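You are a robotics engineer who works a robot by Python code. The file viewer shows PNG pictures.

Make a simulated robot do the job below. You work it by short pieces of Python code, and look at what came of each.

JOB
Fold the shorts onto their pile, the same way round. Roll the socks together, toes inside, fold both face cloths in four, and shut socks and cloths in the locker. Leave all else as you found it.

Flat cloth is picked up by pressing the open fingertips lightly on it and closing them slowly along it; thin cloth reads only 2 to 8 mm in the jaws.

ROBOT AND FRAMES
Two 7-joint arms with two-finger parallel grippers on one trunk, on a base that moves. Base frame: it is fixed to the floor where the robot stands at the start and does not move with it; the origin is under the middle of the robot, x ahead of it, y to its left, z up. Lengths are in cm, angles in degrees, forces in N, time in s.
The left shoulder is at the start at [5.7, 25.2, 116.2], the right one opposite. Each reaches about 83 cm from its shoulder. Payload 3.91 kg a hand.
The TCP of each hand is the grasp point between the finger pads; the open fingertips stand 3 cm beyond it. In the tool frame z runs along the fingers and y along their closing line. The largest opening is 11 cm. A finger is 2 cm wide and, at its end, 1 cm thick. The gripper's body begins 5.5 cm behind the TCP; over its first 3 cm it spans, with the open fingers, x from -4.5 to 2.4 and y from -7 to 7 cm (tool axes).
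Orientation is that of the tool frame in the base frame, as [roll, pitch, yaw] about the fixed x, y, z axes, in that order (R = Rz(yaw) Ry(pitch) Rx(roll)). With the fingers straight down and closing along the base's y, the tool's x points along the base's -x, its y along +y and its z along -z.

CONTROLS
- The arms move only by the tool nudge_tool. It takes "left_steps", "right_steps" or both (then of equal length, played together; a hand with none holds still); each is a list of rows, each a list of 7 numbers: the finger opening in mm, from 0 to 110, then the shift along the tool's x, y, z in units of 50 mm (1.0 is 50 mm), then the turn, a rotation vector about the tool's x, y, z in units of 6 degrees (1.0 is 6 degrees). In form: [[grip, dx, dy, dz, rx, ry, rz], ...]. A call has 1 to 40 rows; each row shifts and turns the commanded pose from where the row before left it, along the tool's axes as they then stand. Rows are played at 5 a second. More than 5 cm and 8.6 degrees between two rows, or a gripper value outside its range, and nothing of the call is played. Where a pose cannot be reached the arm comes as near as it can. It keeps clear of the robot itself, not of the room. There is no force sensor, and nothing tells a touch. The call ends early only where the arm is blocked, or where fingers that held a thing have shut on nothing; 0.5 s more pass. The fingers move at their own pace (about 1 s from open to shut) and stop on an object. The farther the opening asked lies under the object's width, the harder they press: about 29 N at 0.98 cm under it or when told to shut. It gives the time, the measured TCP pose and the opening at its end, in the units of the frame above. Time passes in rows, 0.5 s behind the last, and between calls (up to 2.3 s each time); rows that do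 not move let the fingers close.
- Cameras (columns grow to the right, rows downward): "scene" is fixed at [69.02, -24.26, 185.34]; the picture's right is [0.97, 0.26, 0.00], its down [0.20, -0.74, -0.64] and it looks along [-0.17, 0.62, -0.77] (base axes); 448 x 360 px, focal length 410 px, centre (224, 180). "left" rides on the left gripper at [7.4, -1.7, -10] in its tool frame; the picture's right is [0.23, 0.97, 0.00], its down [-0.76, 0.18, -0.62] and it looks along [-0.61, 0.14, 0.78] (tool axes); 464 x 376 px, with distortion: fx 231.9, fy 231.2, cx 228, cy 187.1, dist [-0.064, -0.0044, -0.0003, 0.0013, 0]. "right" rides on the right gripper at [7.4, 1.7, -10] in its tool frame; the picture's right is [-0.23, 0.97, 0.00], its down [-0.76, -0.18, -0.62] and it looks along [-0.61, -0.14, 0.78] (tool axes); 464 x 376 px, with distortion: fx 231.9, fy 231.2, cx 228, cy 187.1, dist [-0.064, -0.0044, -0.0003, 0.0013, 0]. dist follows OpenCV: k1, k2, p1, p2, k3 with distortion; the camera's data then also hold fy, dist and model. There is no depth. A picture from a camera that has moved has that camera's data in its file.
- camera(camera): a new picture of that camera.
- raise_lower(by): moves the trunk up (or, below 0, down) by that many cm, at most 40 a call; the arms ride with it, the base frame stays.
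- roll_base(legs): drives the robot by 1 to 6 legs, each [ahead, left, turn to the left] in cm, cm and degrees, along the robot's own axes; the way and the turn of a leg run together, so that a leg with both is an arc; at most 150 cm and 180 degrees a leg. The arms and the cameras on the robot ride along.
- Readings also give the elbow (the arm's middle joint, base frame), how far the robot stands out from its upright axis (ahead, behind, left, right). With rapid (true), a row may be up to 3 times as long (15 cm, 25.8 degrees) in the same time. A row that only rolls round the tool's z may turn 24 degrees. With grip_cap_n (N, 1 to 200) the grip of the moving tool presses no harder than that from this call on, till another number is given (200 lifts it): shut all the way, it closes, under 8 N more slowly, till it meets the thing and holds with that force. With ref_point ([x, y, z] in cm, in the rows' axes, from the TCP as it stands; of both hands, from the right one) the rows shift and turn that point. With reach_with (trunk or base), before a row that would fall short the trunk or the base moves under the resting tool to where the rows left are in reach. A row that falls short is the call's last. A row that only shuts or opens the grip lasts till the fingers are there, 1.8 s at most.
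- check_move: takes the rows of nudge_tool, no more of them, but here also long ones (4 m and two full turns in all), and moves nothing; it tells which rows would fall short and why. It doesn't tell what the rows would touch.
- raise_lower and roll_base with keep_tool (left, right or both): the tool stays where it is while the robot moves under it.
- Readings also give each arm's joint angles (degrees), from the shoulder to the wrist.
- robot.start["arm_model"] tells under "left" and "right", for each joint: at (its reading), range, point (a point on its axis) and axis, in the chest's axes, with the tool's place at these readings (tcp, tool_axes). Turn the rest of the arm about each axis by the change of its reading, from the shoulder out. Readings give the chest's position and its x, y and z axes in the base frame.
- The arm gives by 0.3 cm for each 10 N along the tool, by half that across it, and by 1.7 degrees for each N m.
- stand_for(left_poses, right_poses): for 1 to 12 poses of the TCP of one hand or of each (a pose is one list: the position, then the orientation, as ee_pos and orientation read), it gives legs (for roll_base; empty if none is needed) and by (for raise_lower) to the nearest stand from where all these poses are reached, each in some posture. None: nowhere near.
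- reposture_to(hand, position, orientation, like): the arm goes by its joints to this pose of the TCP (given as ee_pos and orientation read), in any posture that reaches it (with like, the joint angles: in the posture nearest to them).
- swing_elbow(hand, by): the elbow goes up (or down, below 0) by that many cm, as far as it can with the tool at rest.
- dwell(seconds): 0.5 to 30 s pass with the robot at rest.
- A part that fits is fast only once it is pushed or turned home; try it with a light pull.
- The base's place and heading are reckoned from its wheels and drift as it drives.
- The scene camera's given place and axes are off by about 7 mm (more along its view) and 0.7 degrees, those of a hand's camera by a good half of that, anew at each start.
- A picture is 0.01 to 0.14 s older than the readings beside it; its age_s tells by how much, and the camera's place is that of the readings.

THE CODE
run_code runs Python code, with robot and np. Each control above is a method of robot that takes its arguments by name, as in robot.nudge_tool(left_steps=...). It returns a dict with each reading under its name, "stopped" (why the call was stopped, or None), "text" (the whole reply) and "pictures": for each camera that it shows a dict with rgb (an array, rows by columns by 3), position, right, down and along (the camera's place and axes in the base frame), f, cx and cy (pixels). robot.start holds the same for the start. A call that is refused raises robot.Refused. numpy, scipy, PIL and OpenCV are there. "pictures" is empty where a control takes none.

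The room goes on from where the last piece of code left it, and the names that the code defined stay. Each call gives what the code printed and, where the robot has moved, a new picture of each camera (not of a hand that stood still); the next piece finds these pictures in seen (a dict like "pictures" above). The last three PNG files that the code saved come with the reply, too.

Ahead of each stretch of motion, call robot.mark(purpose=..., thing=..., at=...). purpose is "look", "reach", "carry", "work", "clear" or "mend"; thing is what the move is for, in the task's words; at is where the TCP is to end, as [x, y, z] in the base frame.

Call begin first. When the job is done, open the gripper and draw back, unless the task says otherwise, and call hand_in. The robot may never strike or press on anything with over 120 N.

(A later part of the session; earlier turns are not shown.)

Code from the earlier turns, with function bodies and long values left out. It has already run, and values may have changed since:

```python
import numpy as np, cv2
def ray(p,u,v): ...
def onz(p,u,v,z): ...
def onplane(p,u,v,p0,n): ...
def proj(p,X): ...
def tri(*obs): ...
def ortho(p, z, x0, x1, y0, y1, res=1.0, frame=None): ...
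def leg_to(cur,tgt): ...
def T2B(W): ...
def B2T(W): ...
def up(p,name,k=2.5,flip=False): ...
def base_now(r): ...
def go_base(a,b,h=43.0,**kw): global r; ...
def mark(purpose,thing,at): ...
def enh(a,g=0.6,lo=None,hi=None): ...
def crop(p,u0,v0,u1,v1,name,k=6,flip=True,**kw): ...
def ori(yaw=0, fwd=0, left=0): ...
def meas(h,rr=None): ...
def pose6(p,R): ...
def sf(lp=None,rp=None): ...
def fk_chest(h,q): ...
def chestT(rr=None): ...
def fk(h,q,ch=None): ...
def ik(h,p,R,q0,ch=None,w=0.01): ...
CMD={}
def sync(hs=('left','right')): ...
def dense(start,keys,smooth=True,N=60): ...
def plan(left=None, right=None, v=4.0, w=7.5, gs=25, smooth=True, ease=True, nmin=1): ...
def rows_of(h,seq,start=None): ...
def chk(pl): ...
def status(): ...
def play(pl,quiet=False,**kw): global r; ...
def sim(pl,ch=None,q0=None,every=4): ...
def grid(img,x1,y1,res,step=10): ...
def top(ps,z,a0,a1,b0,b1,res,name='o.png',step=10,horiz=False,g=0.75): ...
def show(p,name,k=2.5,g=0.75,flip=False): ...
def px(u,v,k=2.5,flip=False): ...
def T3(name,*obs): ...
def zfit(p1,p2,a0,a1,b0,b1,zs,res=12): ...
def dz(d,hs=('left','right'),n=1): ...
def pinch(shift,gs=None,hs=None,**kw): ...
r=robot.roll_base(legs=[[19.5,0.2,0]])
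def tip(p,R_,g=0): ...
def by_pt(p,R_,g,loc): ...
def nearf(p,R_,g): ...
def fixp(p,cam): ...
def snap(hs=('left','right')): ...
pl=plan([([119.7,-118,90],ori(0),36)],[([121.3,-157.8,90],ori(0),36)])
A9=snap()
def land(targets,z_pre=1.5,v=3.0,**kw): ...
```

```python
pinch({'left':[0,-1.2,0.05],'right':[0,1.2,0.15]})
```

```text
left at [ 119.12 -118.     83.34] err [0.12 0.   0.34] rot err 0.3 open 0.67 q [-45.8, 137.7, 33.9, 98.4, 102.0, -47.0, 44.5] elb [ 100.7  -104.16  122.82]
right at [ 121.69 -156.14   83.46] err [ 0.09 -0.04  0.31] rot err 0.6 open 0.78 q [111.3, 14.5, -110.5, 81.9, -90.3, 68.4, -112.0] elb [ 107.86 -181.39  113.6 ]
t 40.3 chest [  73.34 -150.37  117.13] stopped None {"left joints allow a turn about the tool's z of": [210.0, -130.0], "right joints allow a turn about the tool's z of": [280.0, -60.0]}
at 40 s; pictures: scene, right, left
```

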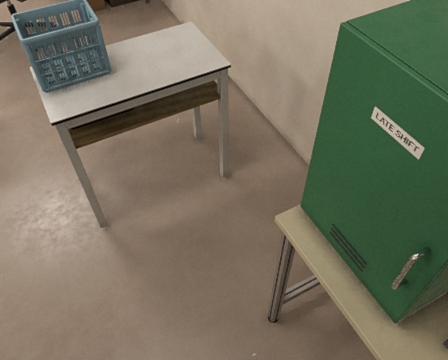

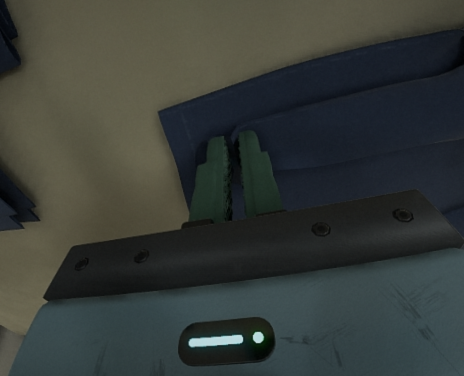

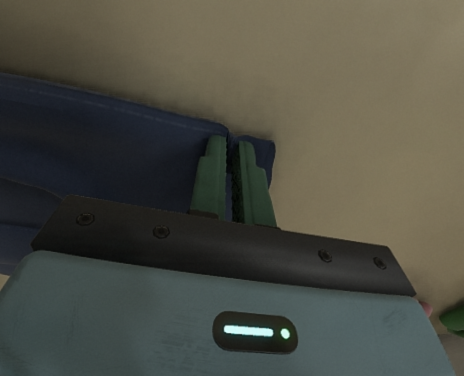

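```python
A10=snap()
show(A10['left'],'l.png',flip=True);show(A10['right'],'r.png',flip=True)
```

```text
at 40 s; pictures: l.png, r.png
```

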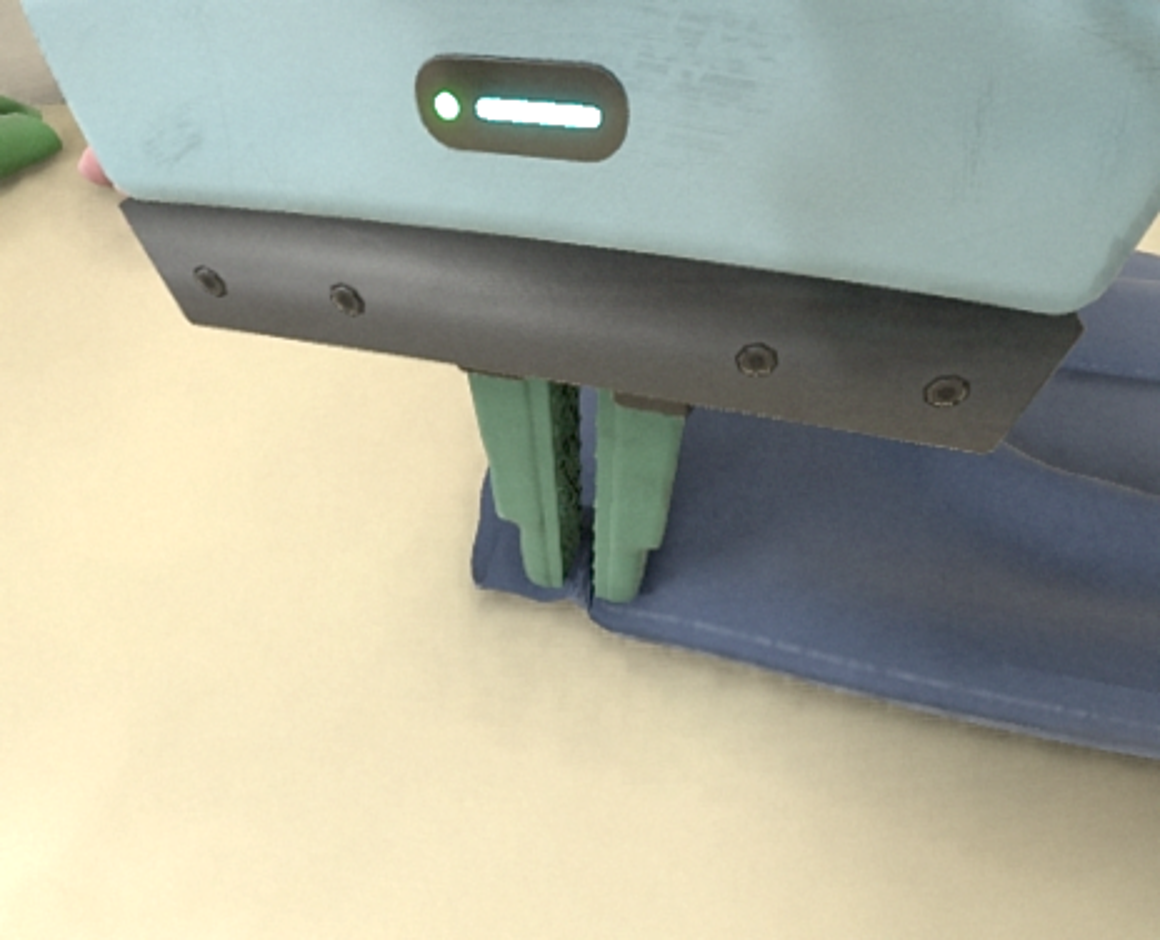

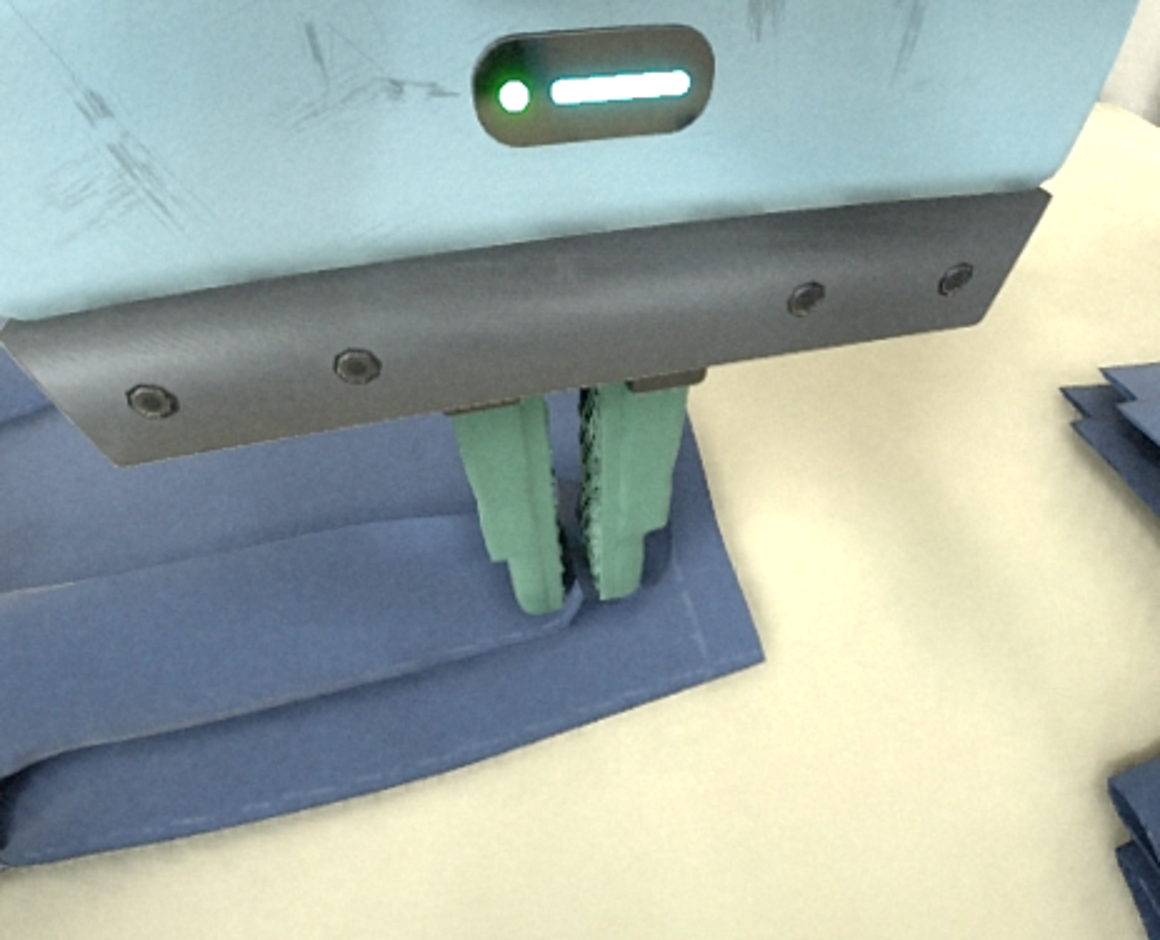

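```python
O0=ori(0)
sq=[([121.4,-156.1,83.9],O0,0),([120.2,-156.2,84.0],O0,0),([119.2,-156.4,83.7],O0,0),([119.1,-156.5,83.2],O0,0)]
sq+=[([119.1,-156.5-1.5*(i+1)/5,83.2],O0,g) for i,g in enumerate([14,20,26,32,37])]
sq+=[([119.1,-158,83.2],O0,37),([119.1,-158,85],O0,37)]
sq=[(np.array(p,float),R_,g) for p,R_,g in sq]
def chain(pl,**kw):
    save=dict(CMD)
    for h in pl: CMD[h]=pl[h][-1]
    try: p2=plan(**kw)
    finally: CMD.update(save)
    n=len(next(iter(p2.values()))); m=len(next(iter(pl.values())))
    out={}
    for h in set(pl)|set(p2):
        a=pl.get(h,[CMD[h]]*m); out[h]=list(a)+list(p2.get(h,[a[-1]]*n))
    return out
def roll_to(start,yaw0,yaw1,g=None,**kw):
    n=int(np.ceil(abs(yaw1-yaw0)/22)); return [(start[0],ori(yaw0+(yaw1-yaw0)*(i+1)/n,**kw),g or start[2]) for i in range(n)]
pl=chain({'right':sq},right=[([118.8,-158.5,87],ori(-45),37),([118.8,-158.8,86.5],ori(-90),37)],w=8.3,ease=False)
chk(pl)
mark("mend","shorts",[118.8,-158.8,86.5])
play(pl)
A11=snap(); top([A11['right']],80.3,108,135,-170,-145,30,step=5); show(A11['right'],'r.png')
```

```text
22 rows: every row is in reach
left at [ 119.14 -118.     83.33] err [ 0.14 -0.    0.33] rot err 0.3 open 0.67 q [-45.8, 137.7, 33.9, 98.4, 102.0, -47.1, 44.5] elb [ 100.7  -104.16  122.82]
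right at [ 118.82 -158.82   86.5 ] err [ 0.02 -0.02  0.  ] rot err 0.4 open 3.67 q [115.5, 21.4, -110.5, 94.1, -90.4, 69.8, -17.7] elb [ 107.07 -185.32  115.99]
t 45.1 chest [  73.4  -150.34  117.11] stopped None {"right joints allow a turn about the tool's z of": [190.0, -150.0]}
at 45 s; pictures: scene, right, o.png, r.png
```

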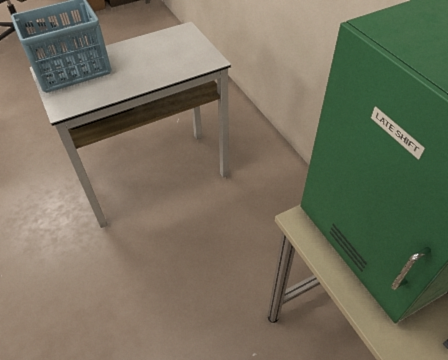

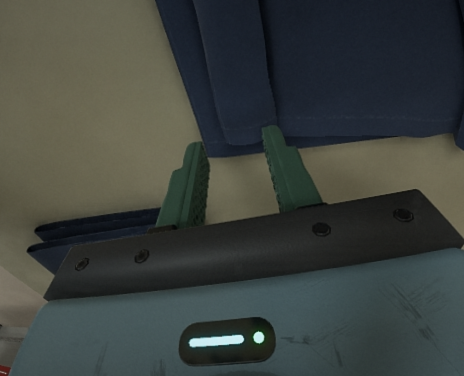

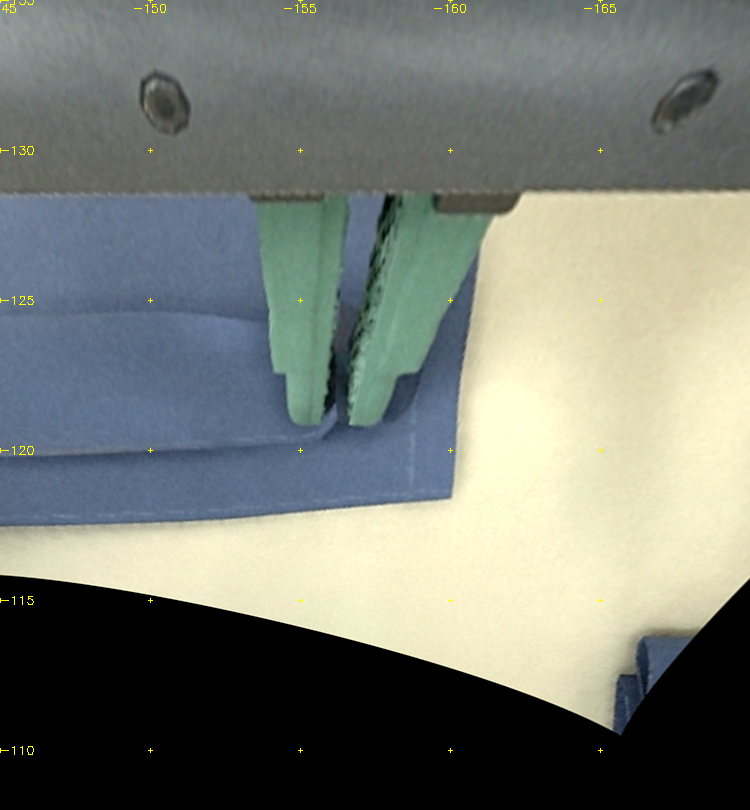

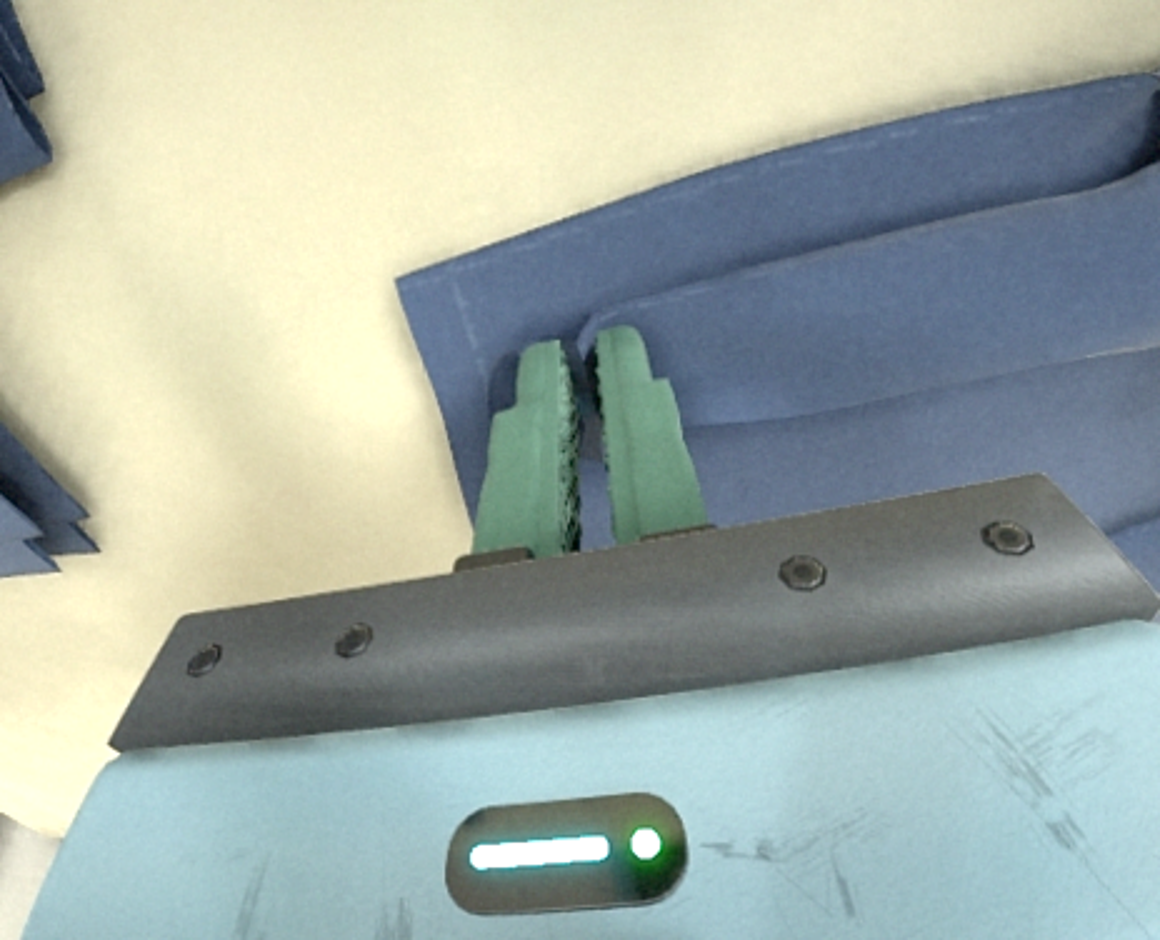

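```python
def snap(hs=('left','right')):
    out={}
    for h in hs:
        o=robot.camera(camera=h); out[h]=fixp(o['pictures'][h],h)
    return out
A11={'right':fixp(seen['right'],'right')}; top([A11['right']],80.3,108,135,-170,-145,30,step=5); show(A11['right'],'r.png')
print(list(r['pictures'].keys()))
```

```text
[]
at 45 s; pictures: o.png, r.png
```

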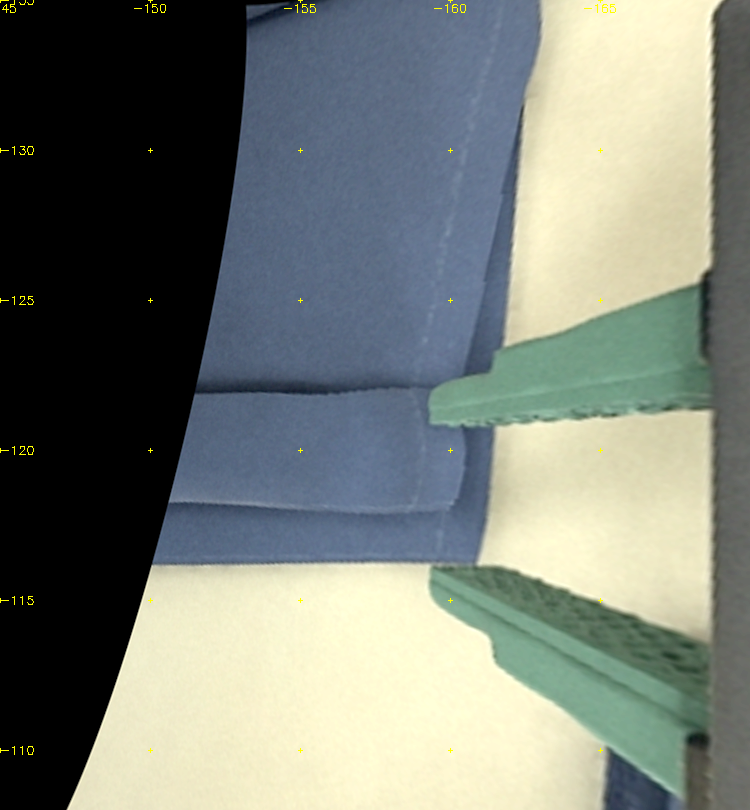

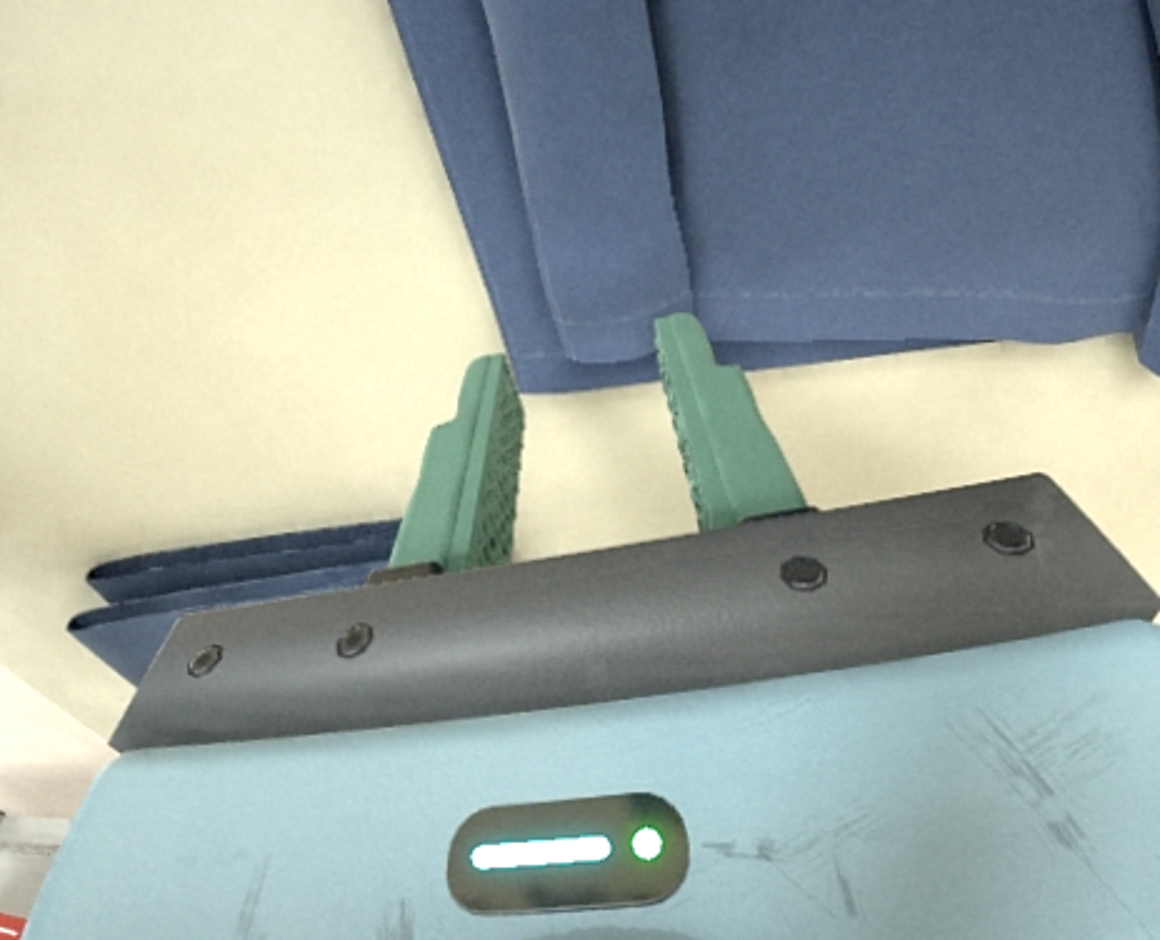

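```python
mark("mend","shorts",[118.5,-158.3,83])
play(land({'right':tip([118.1,-158.3,80.0],ori(-90,3),29)},v=2))
pinch({'right':[0.7,0,-0.03]},gs=[25,21,17,13,8,0])
B=snap(['right']); show(B['right'],'r.png')
```

```text
left at [ 119.12 -118.     83.34] err [ 0.12 -0.    0.34] rot err 0.3 open 0.67 q [-45.8, 137.7, 33.9, 98.4, 102.0, -47.0, 44.5] elb [ 100.7  -104.16  122.82]
right at [ 117.95 -158.28   83.34] err [0.01 0.02 0.34] rot err 0.3 open 2.88 q [112.8, 20.6, -112.8, 95.6, -97.0, 66.1, -12.9] elb [ 107.09 -184.88  114.4 ]
t 46.3 chest [  73.34 -150.33  117.13] stopped None {"right joints allow a turn about the tool's z of": [190.0, -160.0]}
left at [ 119.13 -118.01   83.34] err [ 0.13 -0.01  0.34] rot err 0.3 open 0.67 q [-45.8, 137.7, 33.9, 98.4, 102.0, -47.0, 44.5] elb [ 100.7  -104.16  122.82]
right at [ 118.94 -158.22   83.58] err [0.29 0.08 0.61] rot err 0.7 open 0.17 q [112.8, 20.4, -112.2, 93.9, -96.4, 66.1, -14.6] elb [ 107.13 -184.82  114.39]
t 48.2 chest [  73.36 -150.34  117.12] stopped None {"right joints allow a turn about the tool's z of": [190.0, -150.0]}
at 48 s; pictures: scene, right, r.png
```

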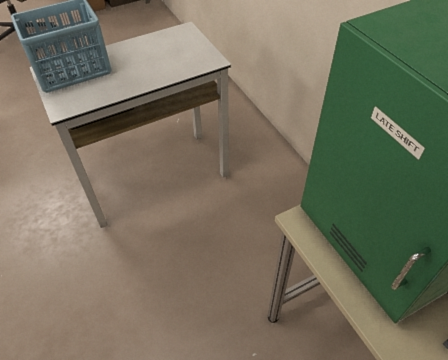

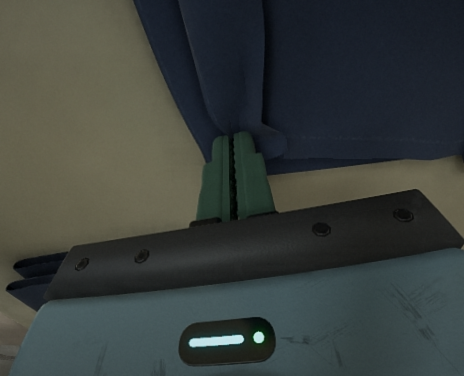

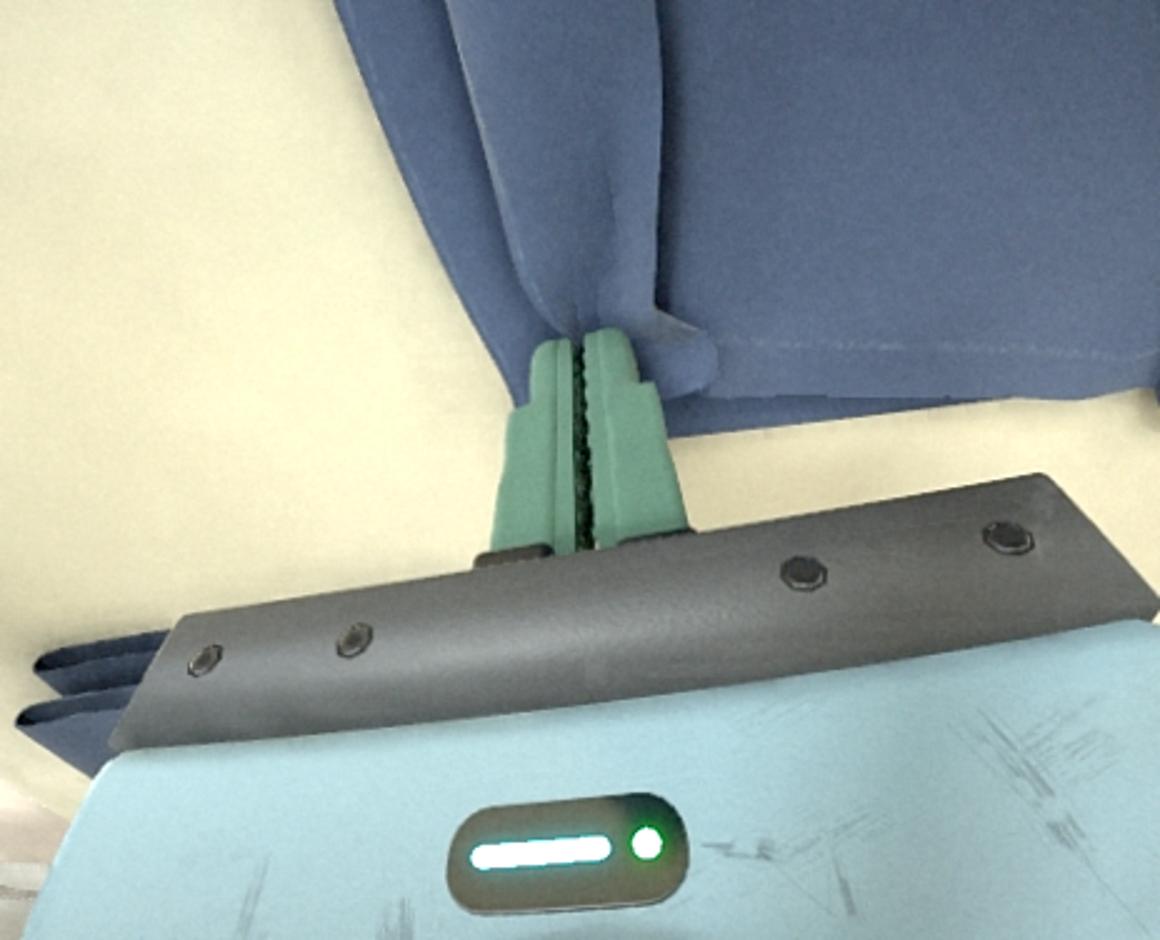

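```python
R_=CMD['right'][1]
pl={'right':[(np.array(p),R_,0) for p in([118.6,-158.3,84.2],[117.6,-158.5,84.3],[116.8,-158.7,84.2],[116.3,-158.8,83.9])]}
play(pl)
B=snap(['right']); show(B['right'],'r.png'); top([B['right']],80.3,108,135,-170,-145,30,step=5)
```

```text
left at [ 119.13 -118.01   83.34] err [ 0.13 -0.01  0.34] rot err 0.3 open 0.67 q [-45.8, 137.7, 33.9, 98.4, 102.0, -47.1, 44.5] elb [ 100.63 -104.11  122.79]
right at [ 116.34 -158.82   83.96] err [ 0.04 -0.02  0.06] rot err 0.4 open 0.17 q [114.5, 22.4, -113.8, 100.4, -97.4, 65.8, -10.2] elb [ 106.82 -185.9   115.3 ]
t 49.5 chest [  73.39 -150.33  117.11] stopped None {"right joints allow a turn about the tool's z of": [180.0, -160.0]}
at 50 s; pictures: scene, right, r.png, o.png
```

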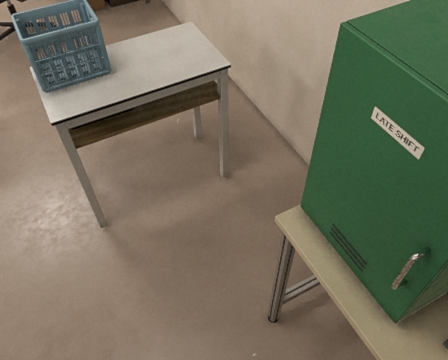

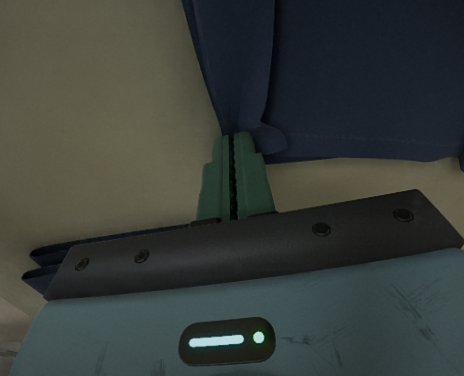

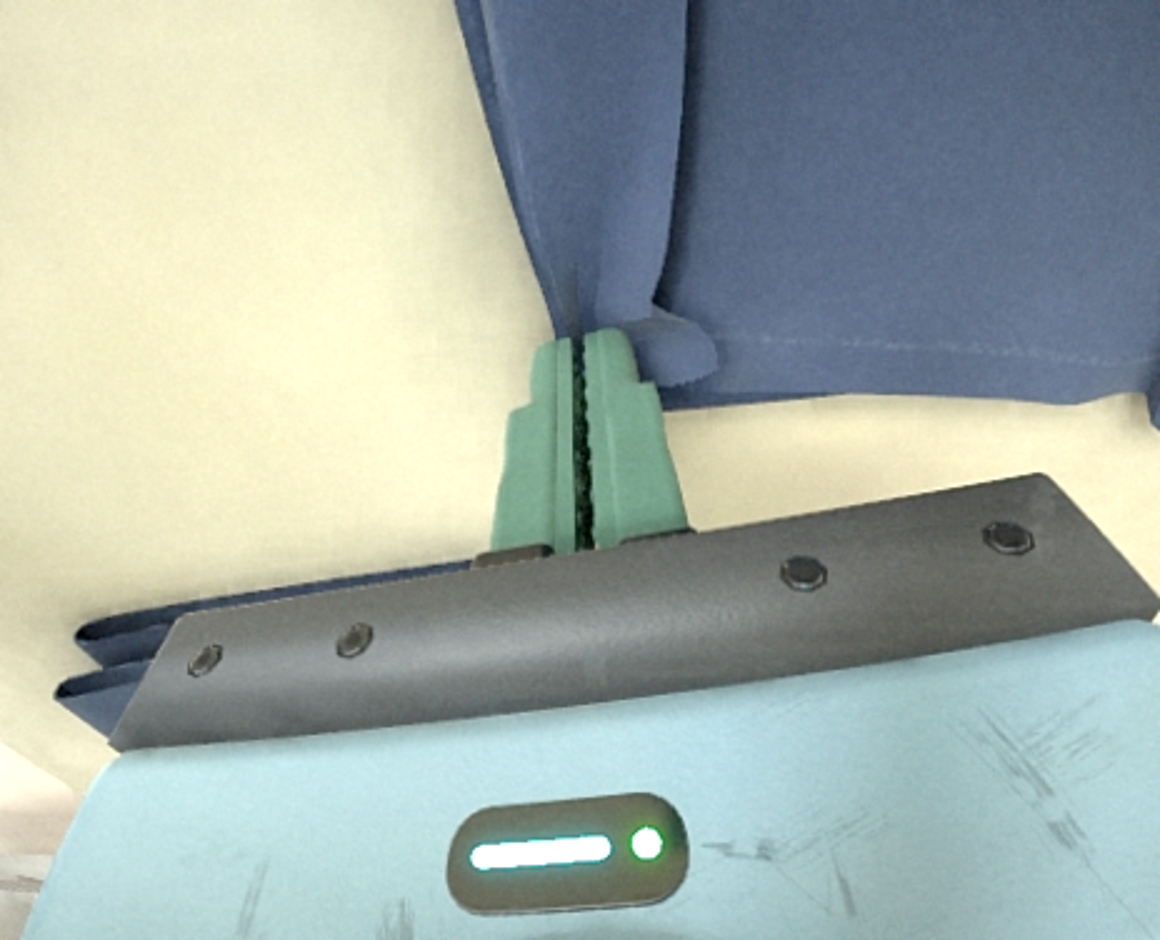

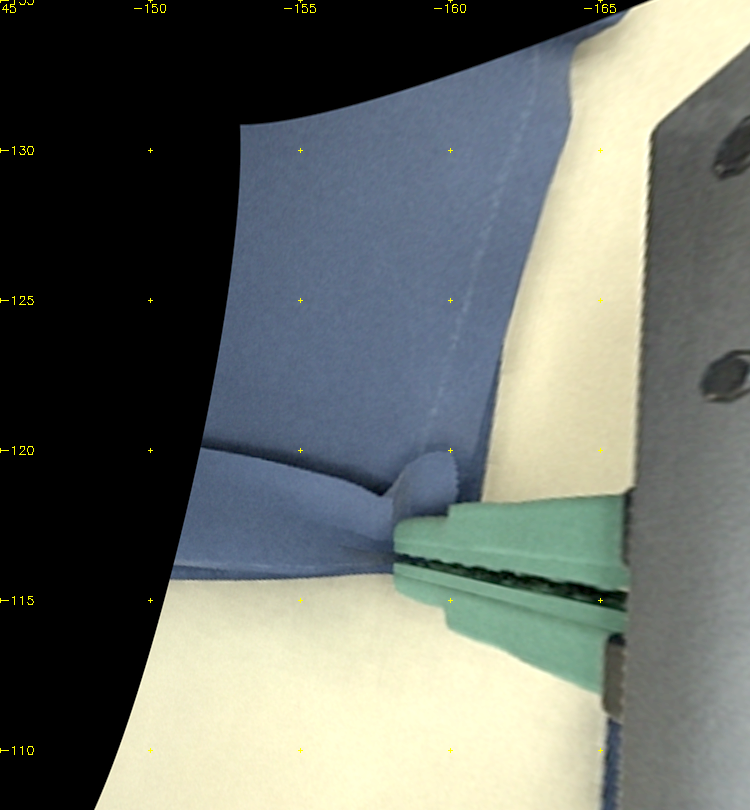

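```python
pl=plan(right=[([118.5,-158.6,92.5],ori(-90,3),0)],v=2.5)
mark("mend","shorts",[118.5,-158.6,92.5])
play(pl)
B=snap(); show(B['right'],'r.png'); show(B['left'],'l.png',flip=True); top([B['right']],80.3,105,145,-170,-140,22,step=5)
```

```text
left at [ 119.14 -118.05   83.34] err [ 0.14 -0.05  0.34] rot err 0.2 open 0.67 q [-45.8, 137.7, 33.9, 98.4, 102.0, -47.0, 44.5] elb [ 100.71 -104.18  122.8 ]
right at [ 118.52 -158.62   92.52] err [ 0.02 -0.02  0.02] rot err 0.3 open 0.17 q [121.5, 23.5, -107.5, 99.5, -88.5, 73.5, -15.1] elb [ 106.49 -186.4   119.41]
t 51.0 chest [  73.41 -150.33  117.11] stopped None {"right joints allow a turn about the tool's z of": [190.0, -150.0]}
at 51 s; pictures: scene, right, r.png, l.png, o.png
```

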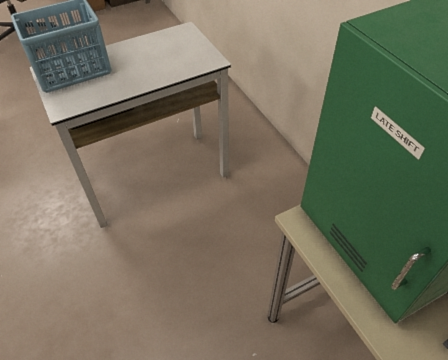

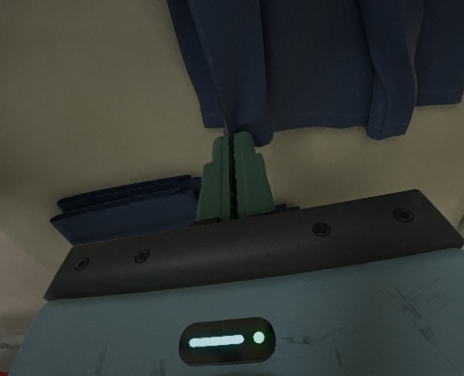

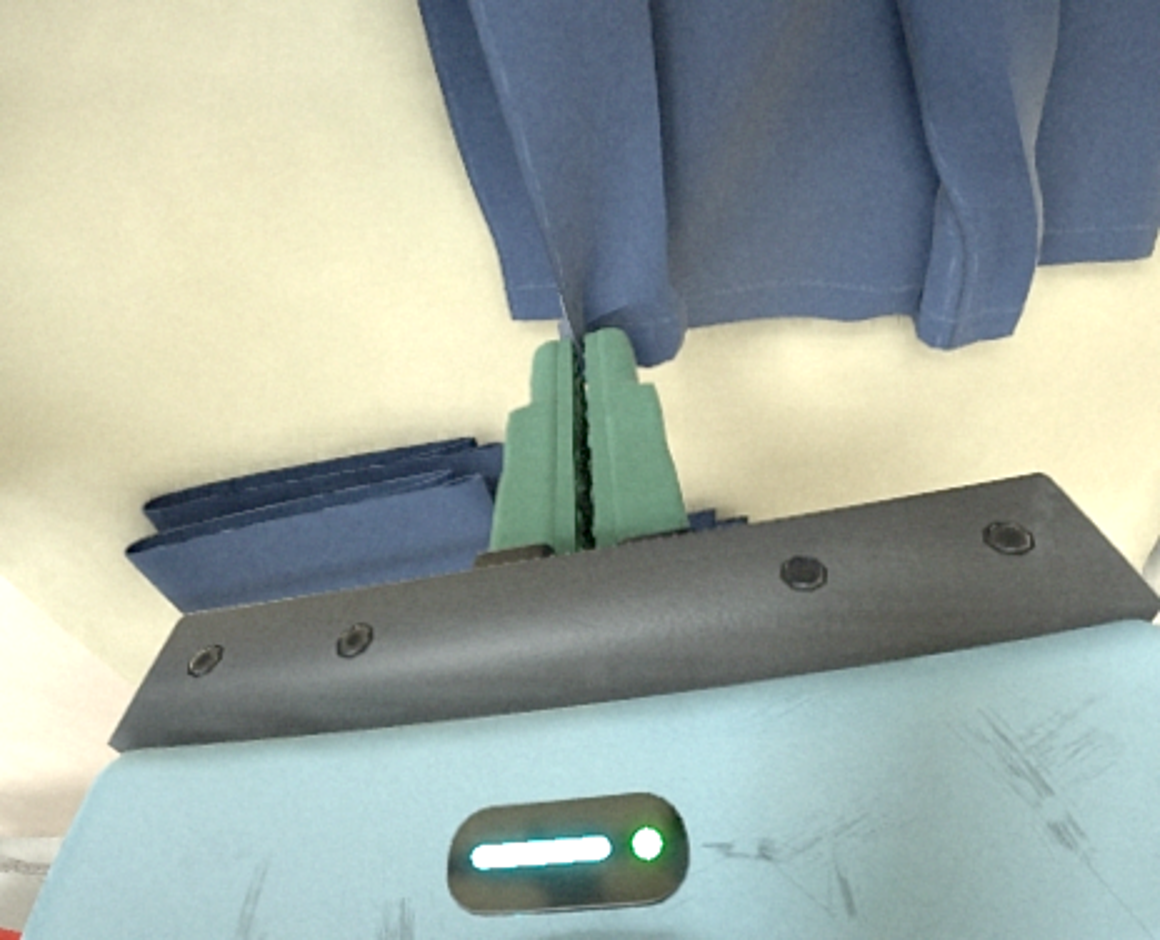

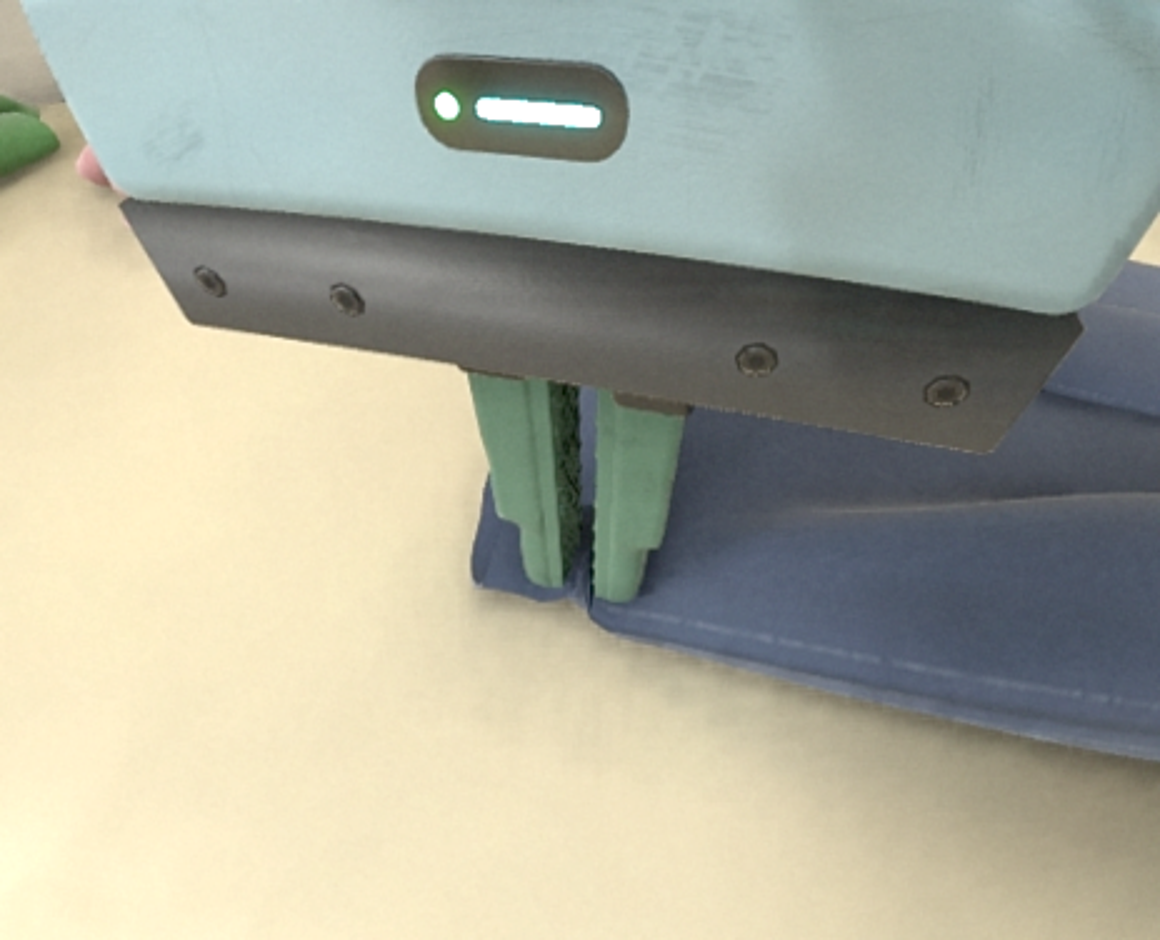

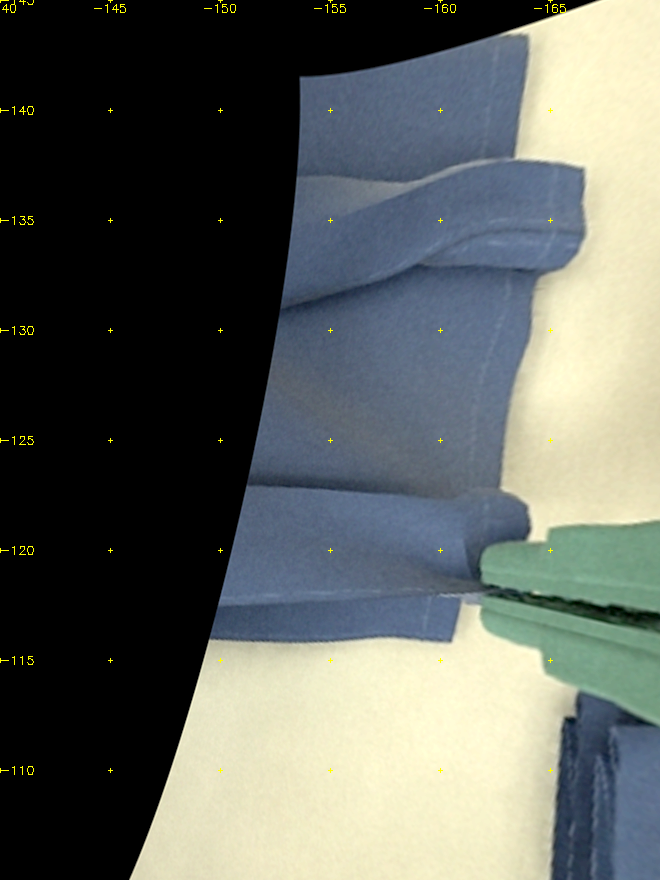

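```python
R_=ori(-90,3)
pl=plan(right=[([115.9,-158.9,87.5],R_,0),([114.9,-159.1,84.0],R_,0)],v=2.2)
pl['right']+=[(np.array([114.9,-159.1,84.0]),R_,14),(np.array([114.9,-159.1,84.3]),R_,24),(np.array([114.9,-159.1,86]),R_,30)]
pl=chain(pl,right=[([117,-156.5,88],ori(0),50)],w=8.3,ease=False)
mark("mend","shorts",[117,-156.5,88])
play(pl)
B=snap(['right']); show(B['right'],'r.png',flip=True); top([B['right']],80.3,105,135,-170,-135,22,step=5)
```

```text
left at [ 119.15 -118.04   83.33] err [ 0.15 -0.04  0.33] rot err 0.2 open 0.67 q [-45.5, 137.6, 33.9, 98.6, 102.0, -47.2, 44.5] elb [ 100.67 -104.08  122.7 ]
right at [ 117.04 -156.49   88.03] err [0.04 0.01 0.03] rot err 0.4 open 5.07 q [118.5, 18.9, -111.2, 97.0, -88.5, 69.8, -103.6] elb [ 107.47 -183.89  117.5 ]
t 55.9 chest [  73.44 -150.37  117.  ] stopped None {"right joints allow a turn about the tool's z of": [290.0, -60.0]}
at 56 s; pictures: scene, right, r.png, o.png
```

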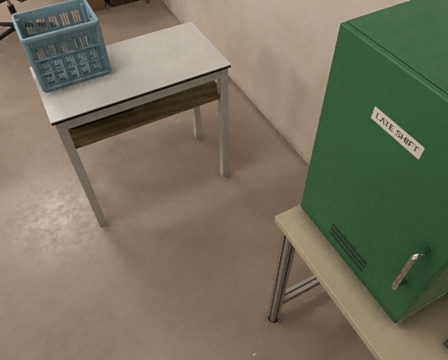

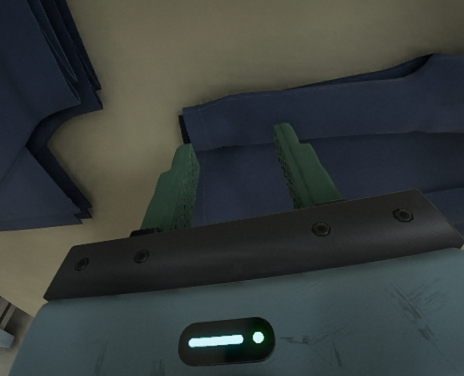

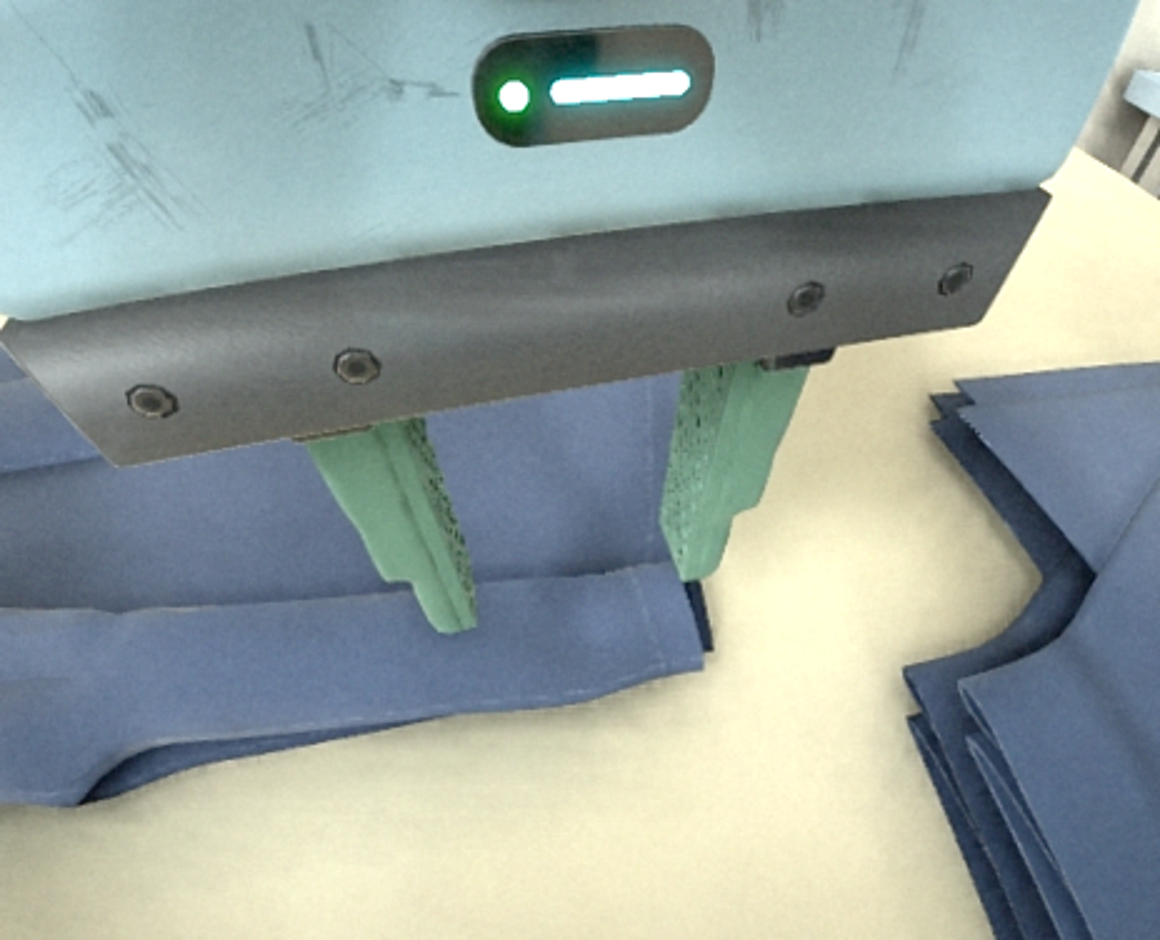

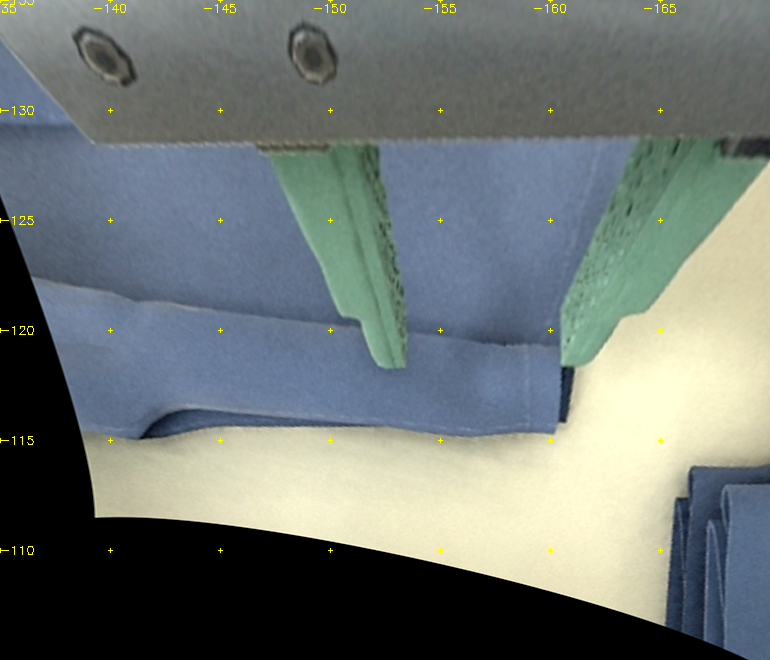

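```python
mark("mend","shorts",[116.8,-156.3,83])
play(land({'right':([116.7,-156.3,82.95],ori(0),50)},v=2.5))
pinch({'right':[0,1.0,0]})
B=snap(['right']); show(B['right'],'r.png',flip=True); top([B['right']],80.3,105,135,-170,-135,22,step=5)
```

```text
left at [ 119.13 -118.05   83.34] err [ 0.13 -0.05  0.34] rot err 0.3 open 0.67 q [-45.6, 137.6, 33.9, 98.5, 102.0, -47.1, 44.6] elb [ 100.67 -104.08  122.7 ]
right at [ 116.82 -156.26   83.43] err [0.12 0.04 0.48] rot err 0.6 open 4.98 q [113.7, 17.2, -113.4, 94.3, -92.9, 66.6, -102.2] elb [ 107.64 -182.99  114.73]
t 57.2 chest [  73.37 -150.37  117.02] stopped None {"right joints allow a turn about the tool's z of": [270.0, -70.0]}
left at [ 119.1  -118.08   83.36] err [ 0.1  -0.08  0.36] rot err 0.2 open 0.67 q [-45.5, 137.6, 33.9, 98.6, 102.0, -47.1, 44.5] elb [ 100.67 -104.08  122.7 ]
right at [ 116.89 -155.21   83.46] err [0.19 0.09 0.51] rot err 0.6 open 0.76 q [113.4, 15.9, -112.8, 93.2, -92.7, 66.6, -102.1] elb [ 107.83 -182.18  114.49]
t 59.4 chest [  73.38 -150.39  117.  ] stopped None {"right joints allow a turn about the tool's z of": [270.0, -70.0]}
at 59 s; pictures: scene, right, r.png, o.png
```

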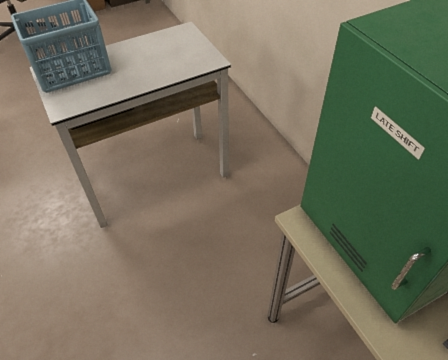

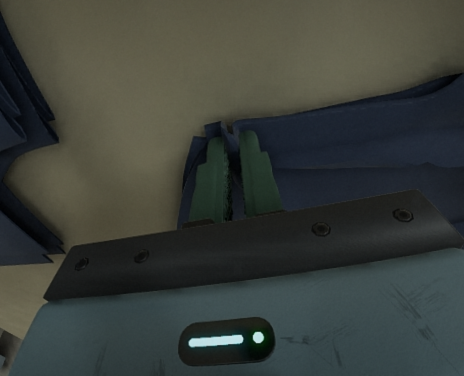

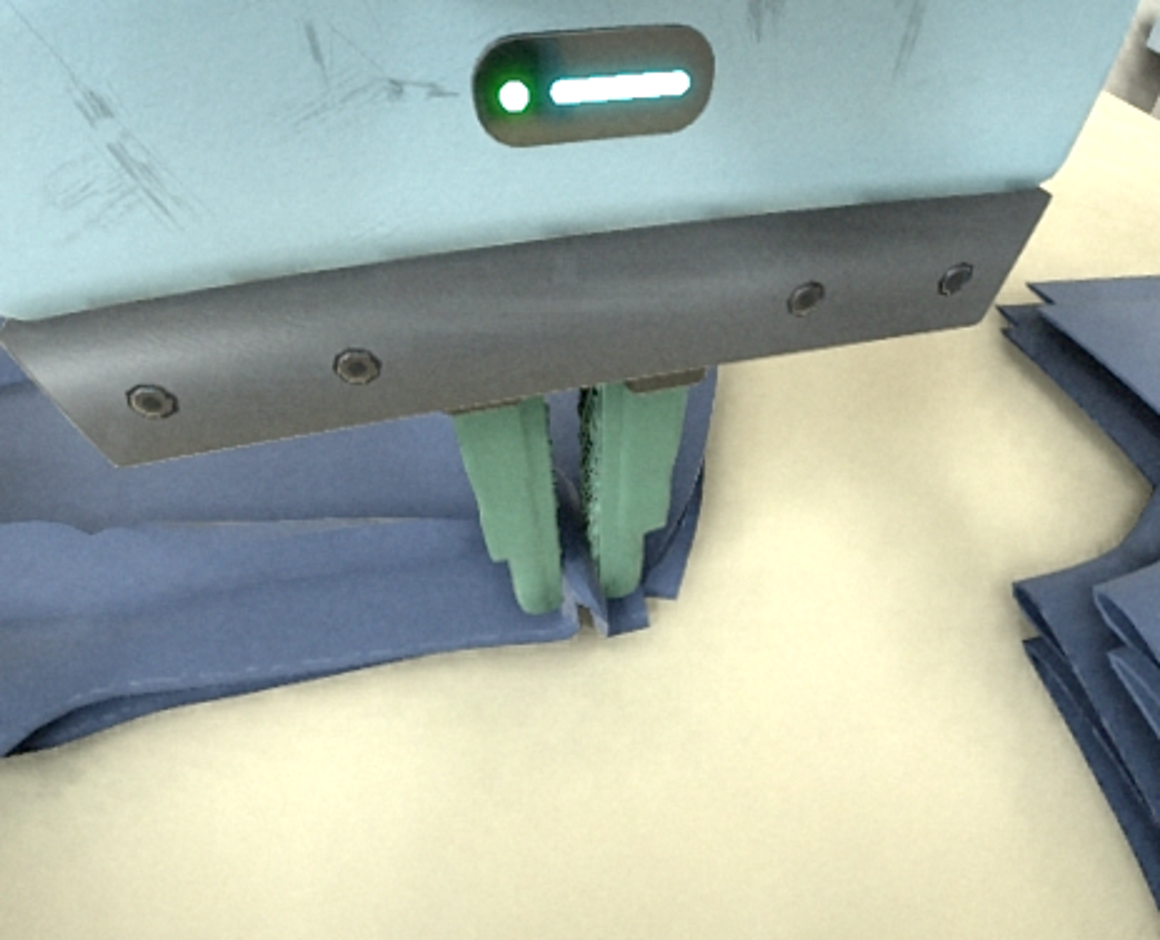

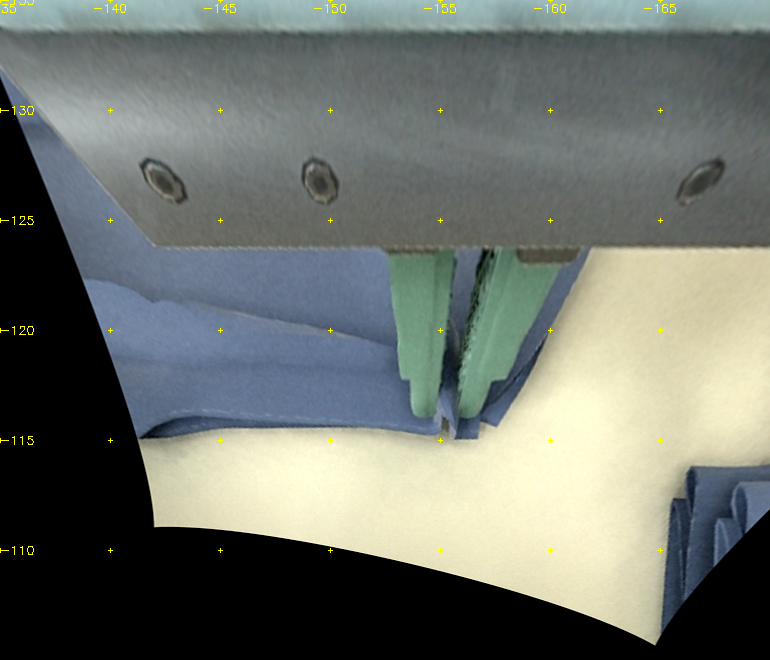

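```python
pl=plan([([120.5,-117,93],ori(0,0),0),([125,-115.5,105],ori(0,5),0),([128.5,-115,116.5],ori(0,10),0)],
        [([119,-154,92.5],ori(0,0),0),([124.5,-152.4,103],ori(0,5),0),([128.5,-151.8,113.3],ori(0,10),0)],v=3.5); chk(pl)
mark("mend","shorts",[128.5,-151.8,113.3])
play(pl)
B=snap(); show(B['right'],'r.png',flip=True); show(B['left'],'l.png',flip=True)
```

```text
12 rows: every row is in reach
left at [ 128.62 -115.08  116.46] err [ 0.12 -0.08 -0.04] rot err 0.2 open 0.45 q [-20.6, 140.0, 46.6, 75.5, 120.4, -80.3, 23.0] elb [  96.02 -105.54  133.91]
right at [ 128.58 -151.72  113.22] err [ 0.08  0.08 -0.08] rot err 0.2 open 0.73 q [136.2, 5.1, -98.3, 63.1, -75.8, 89.0, -123.6] elb [ 106.26 -175.8   128.39]
t 62.3 chest [  73.5  -150.35  117.08] stopped None {"left joints allow a turn about the tool's z of": [200.0, -150.0], "right joints allow a turn about the tool's z of": [310.0, -50.0]}
at 64 s; pictures: scene, right, left, r.png, l.png
```

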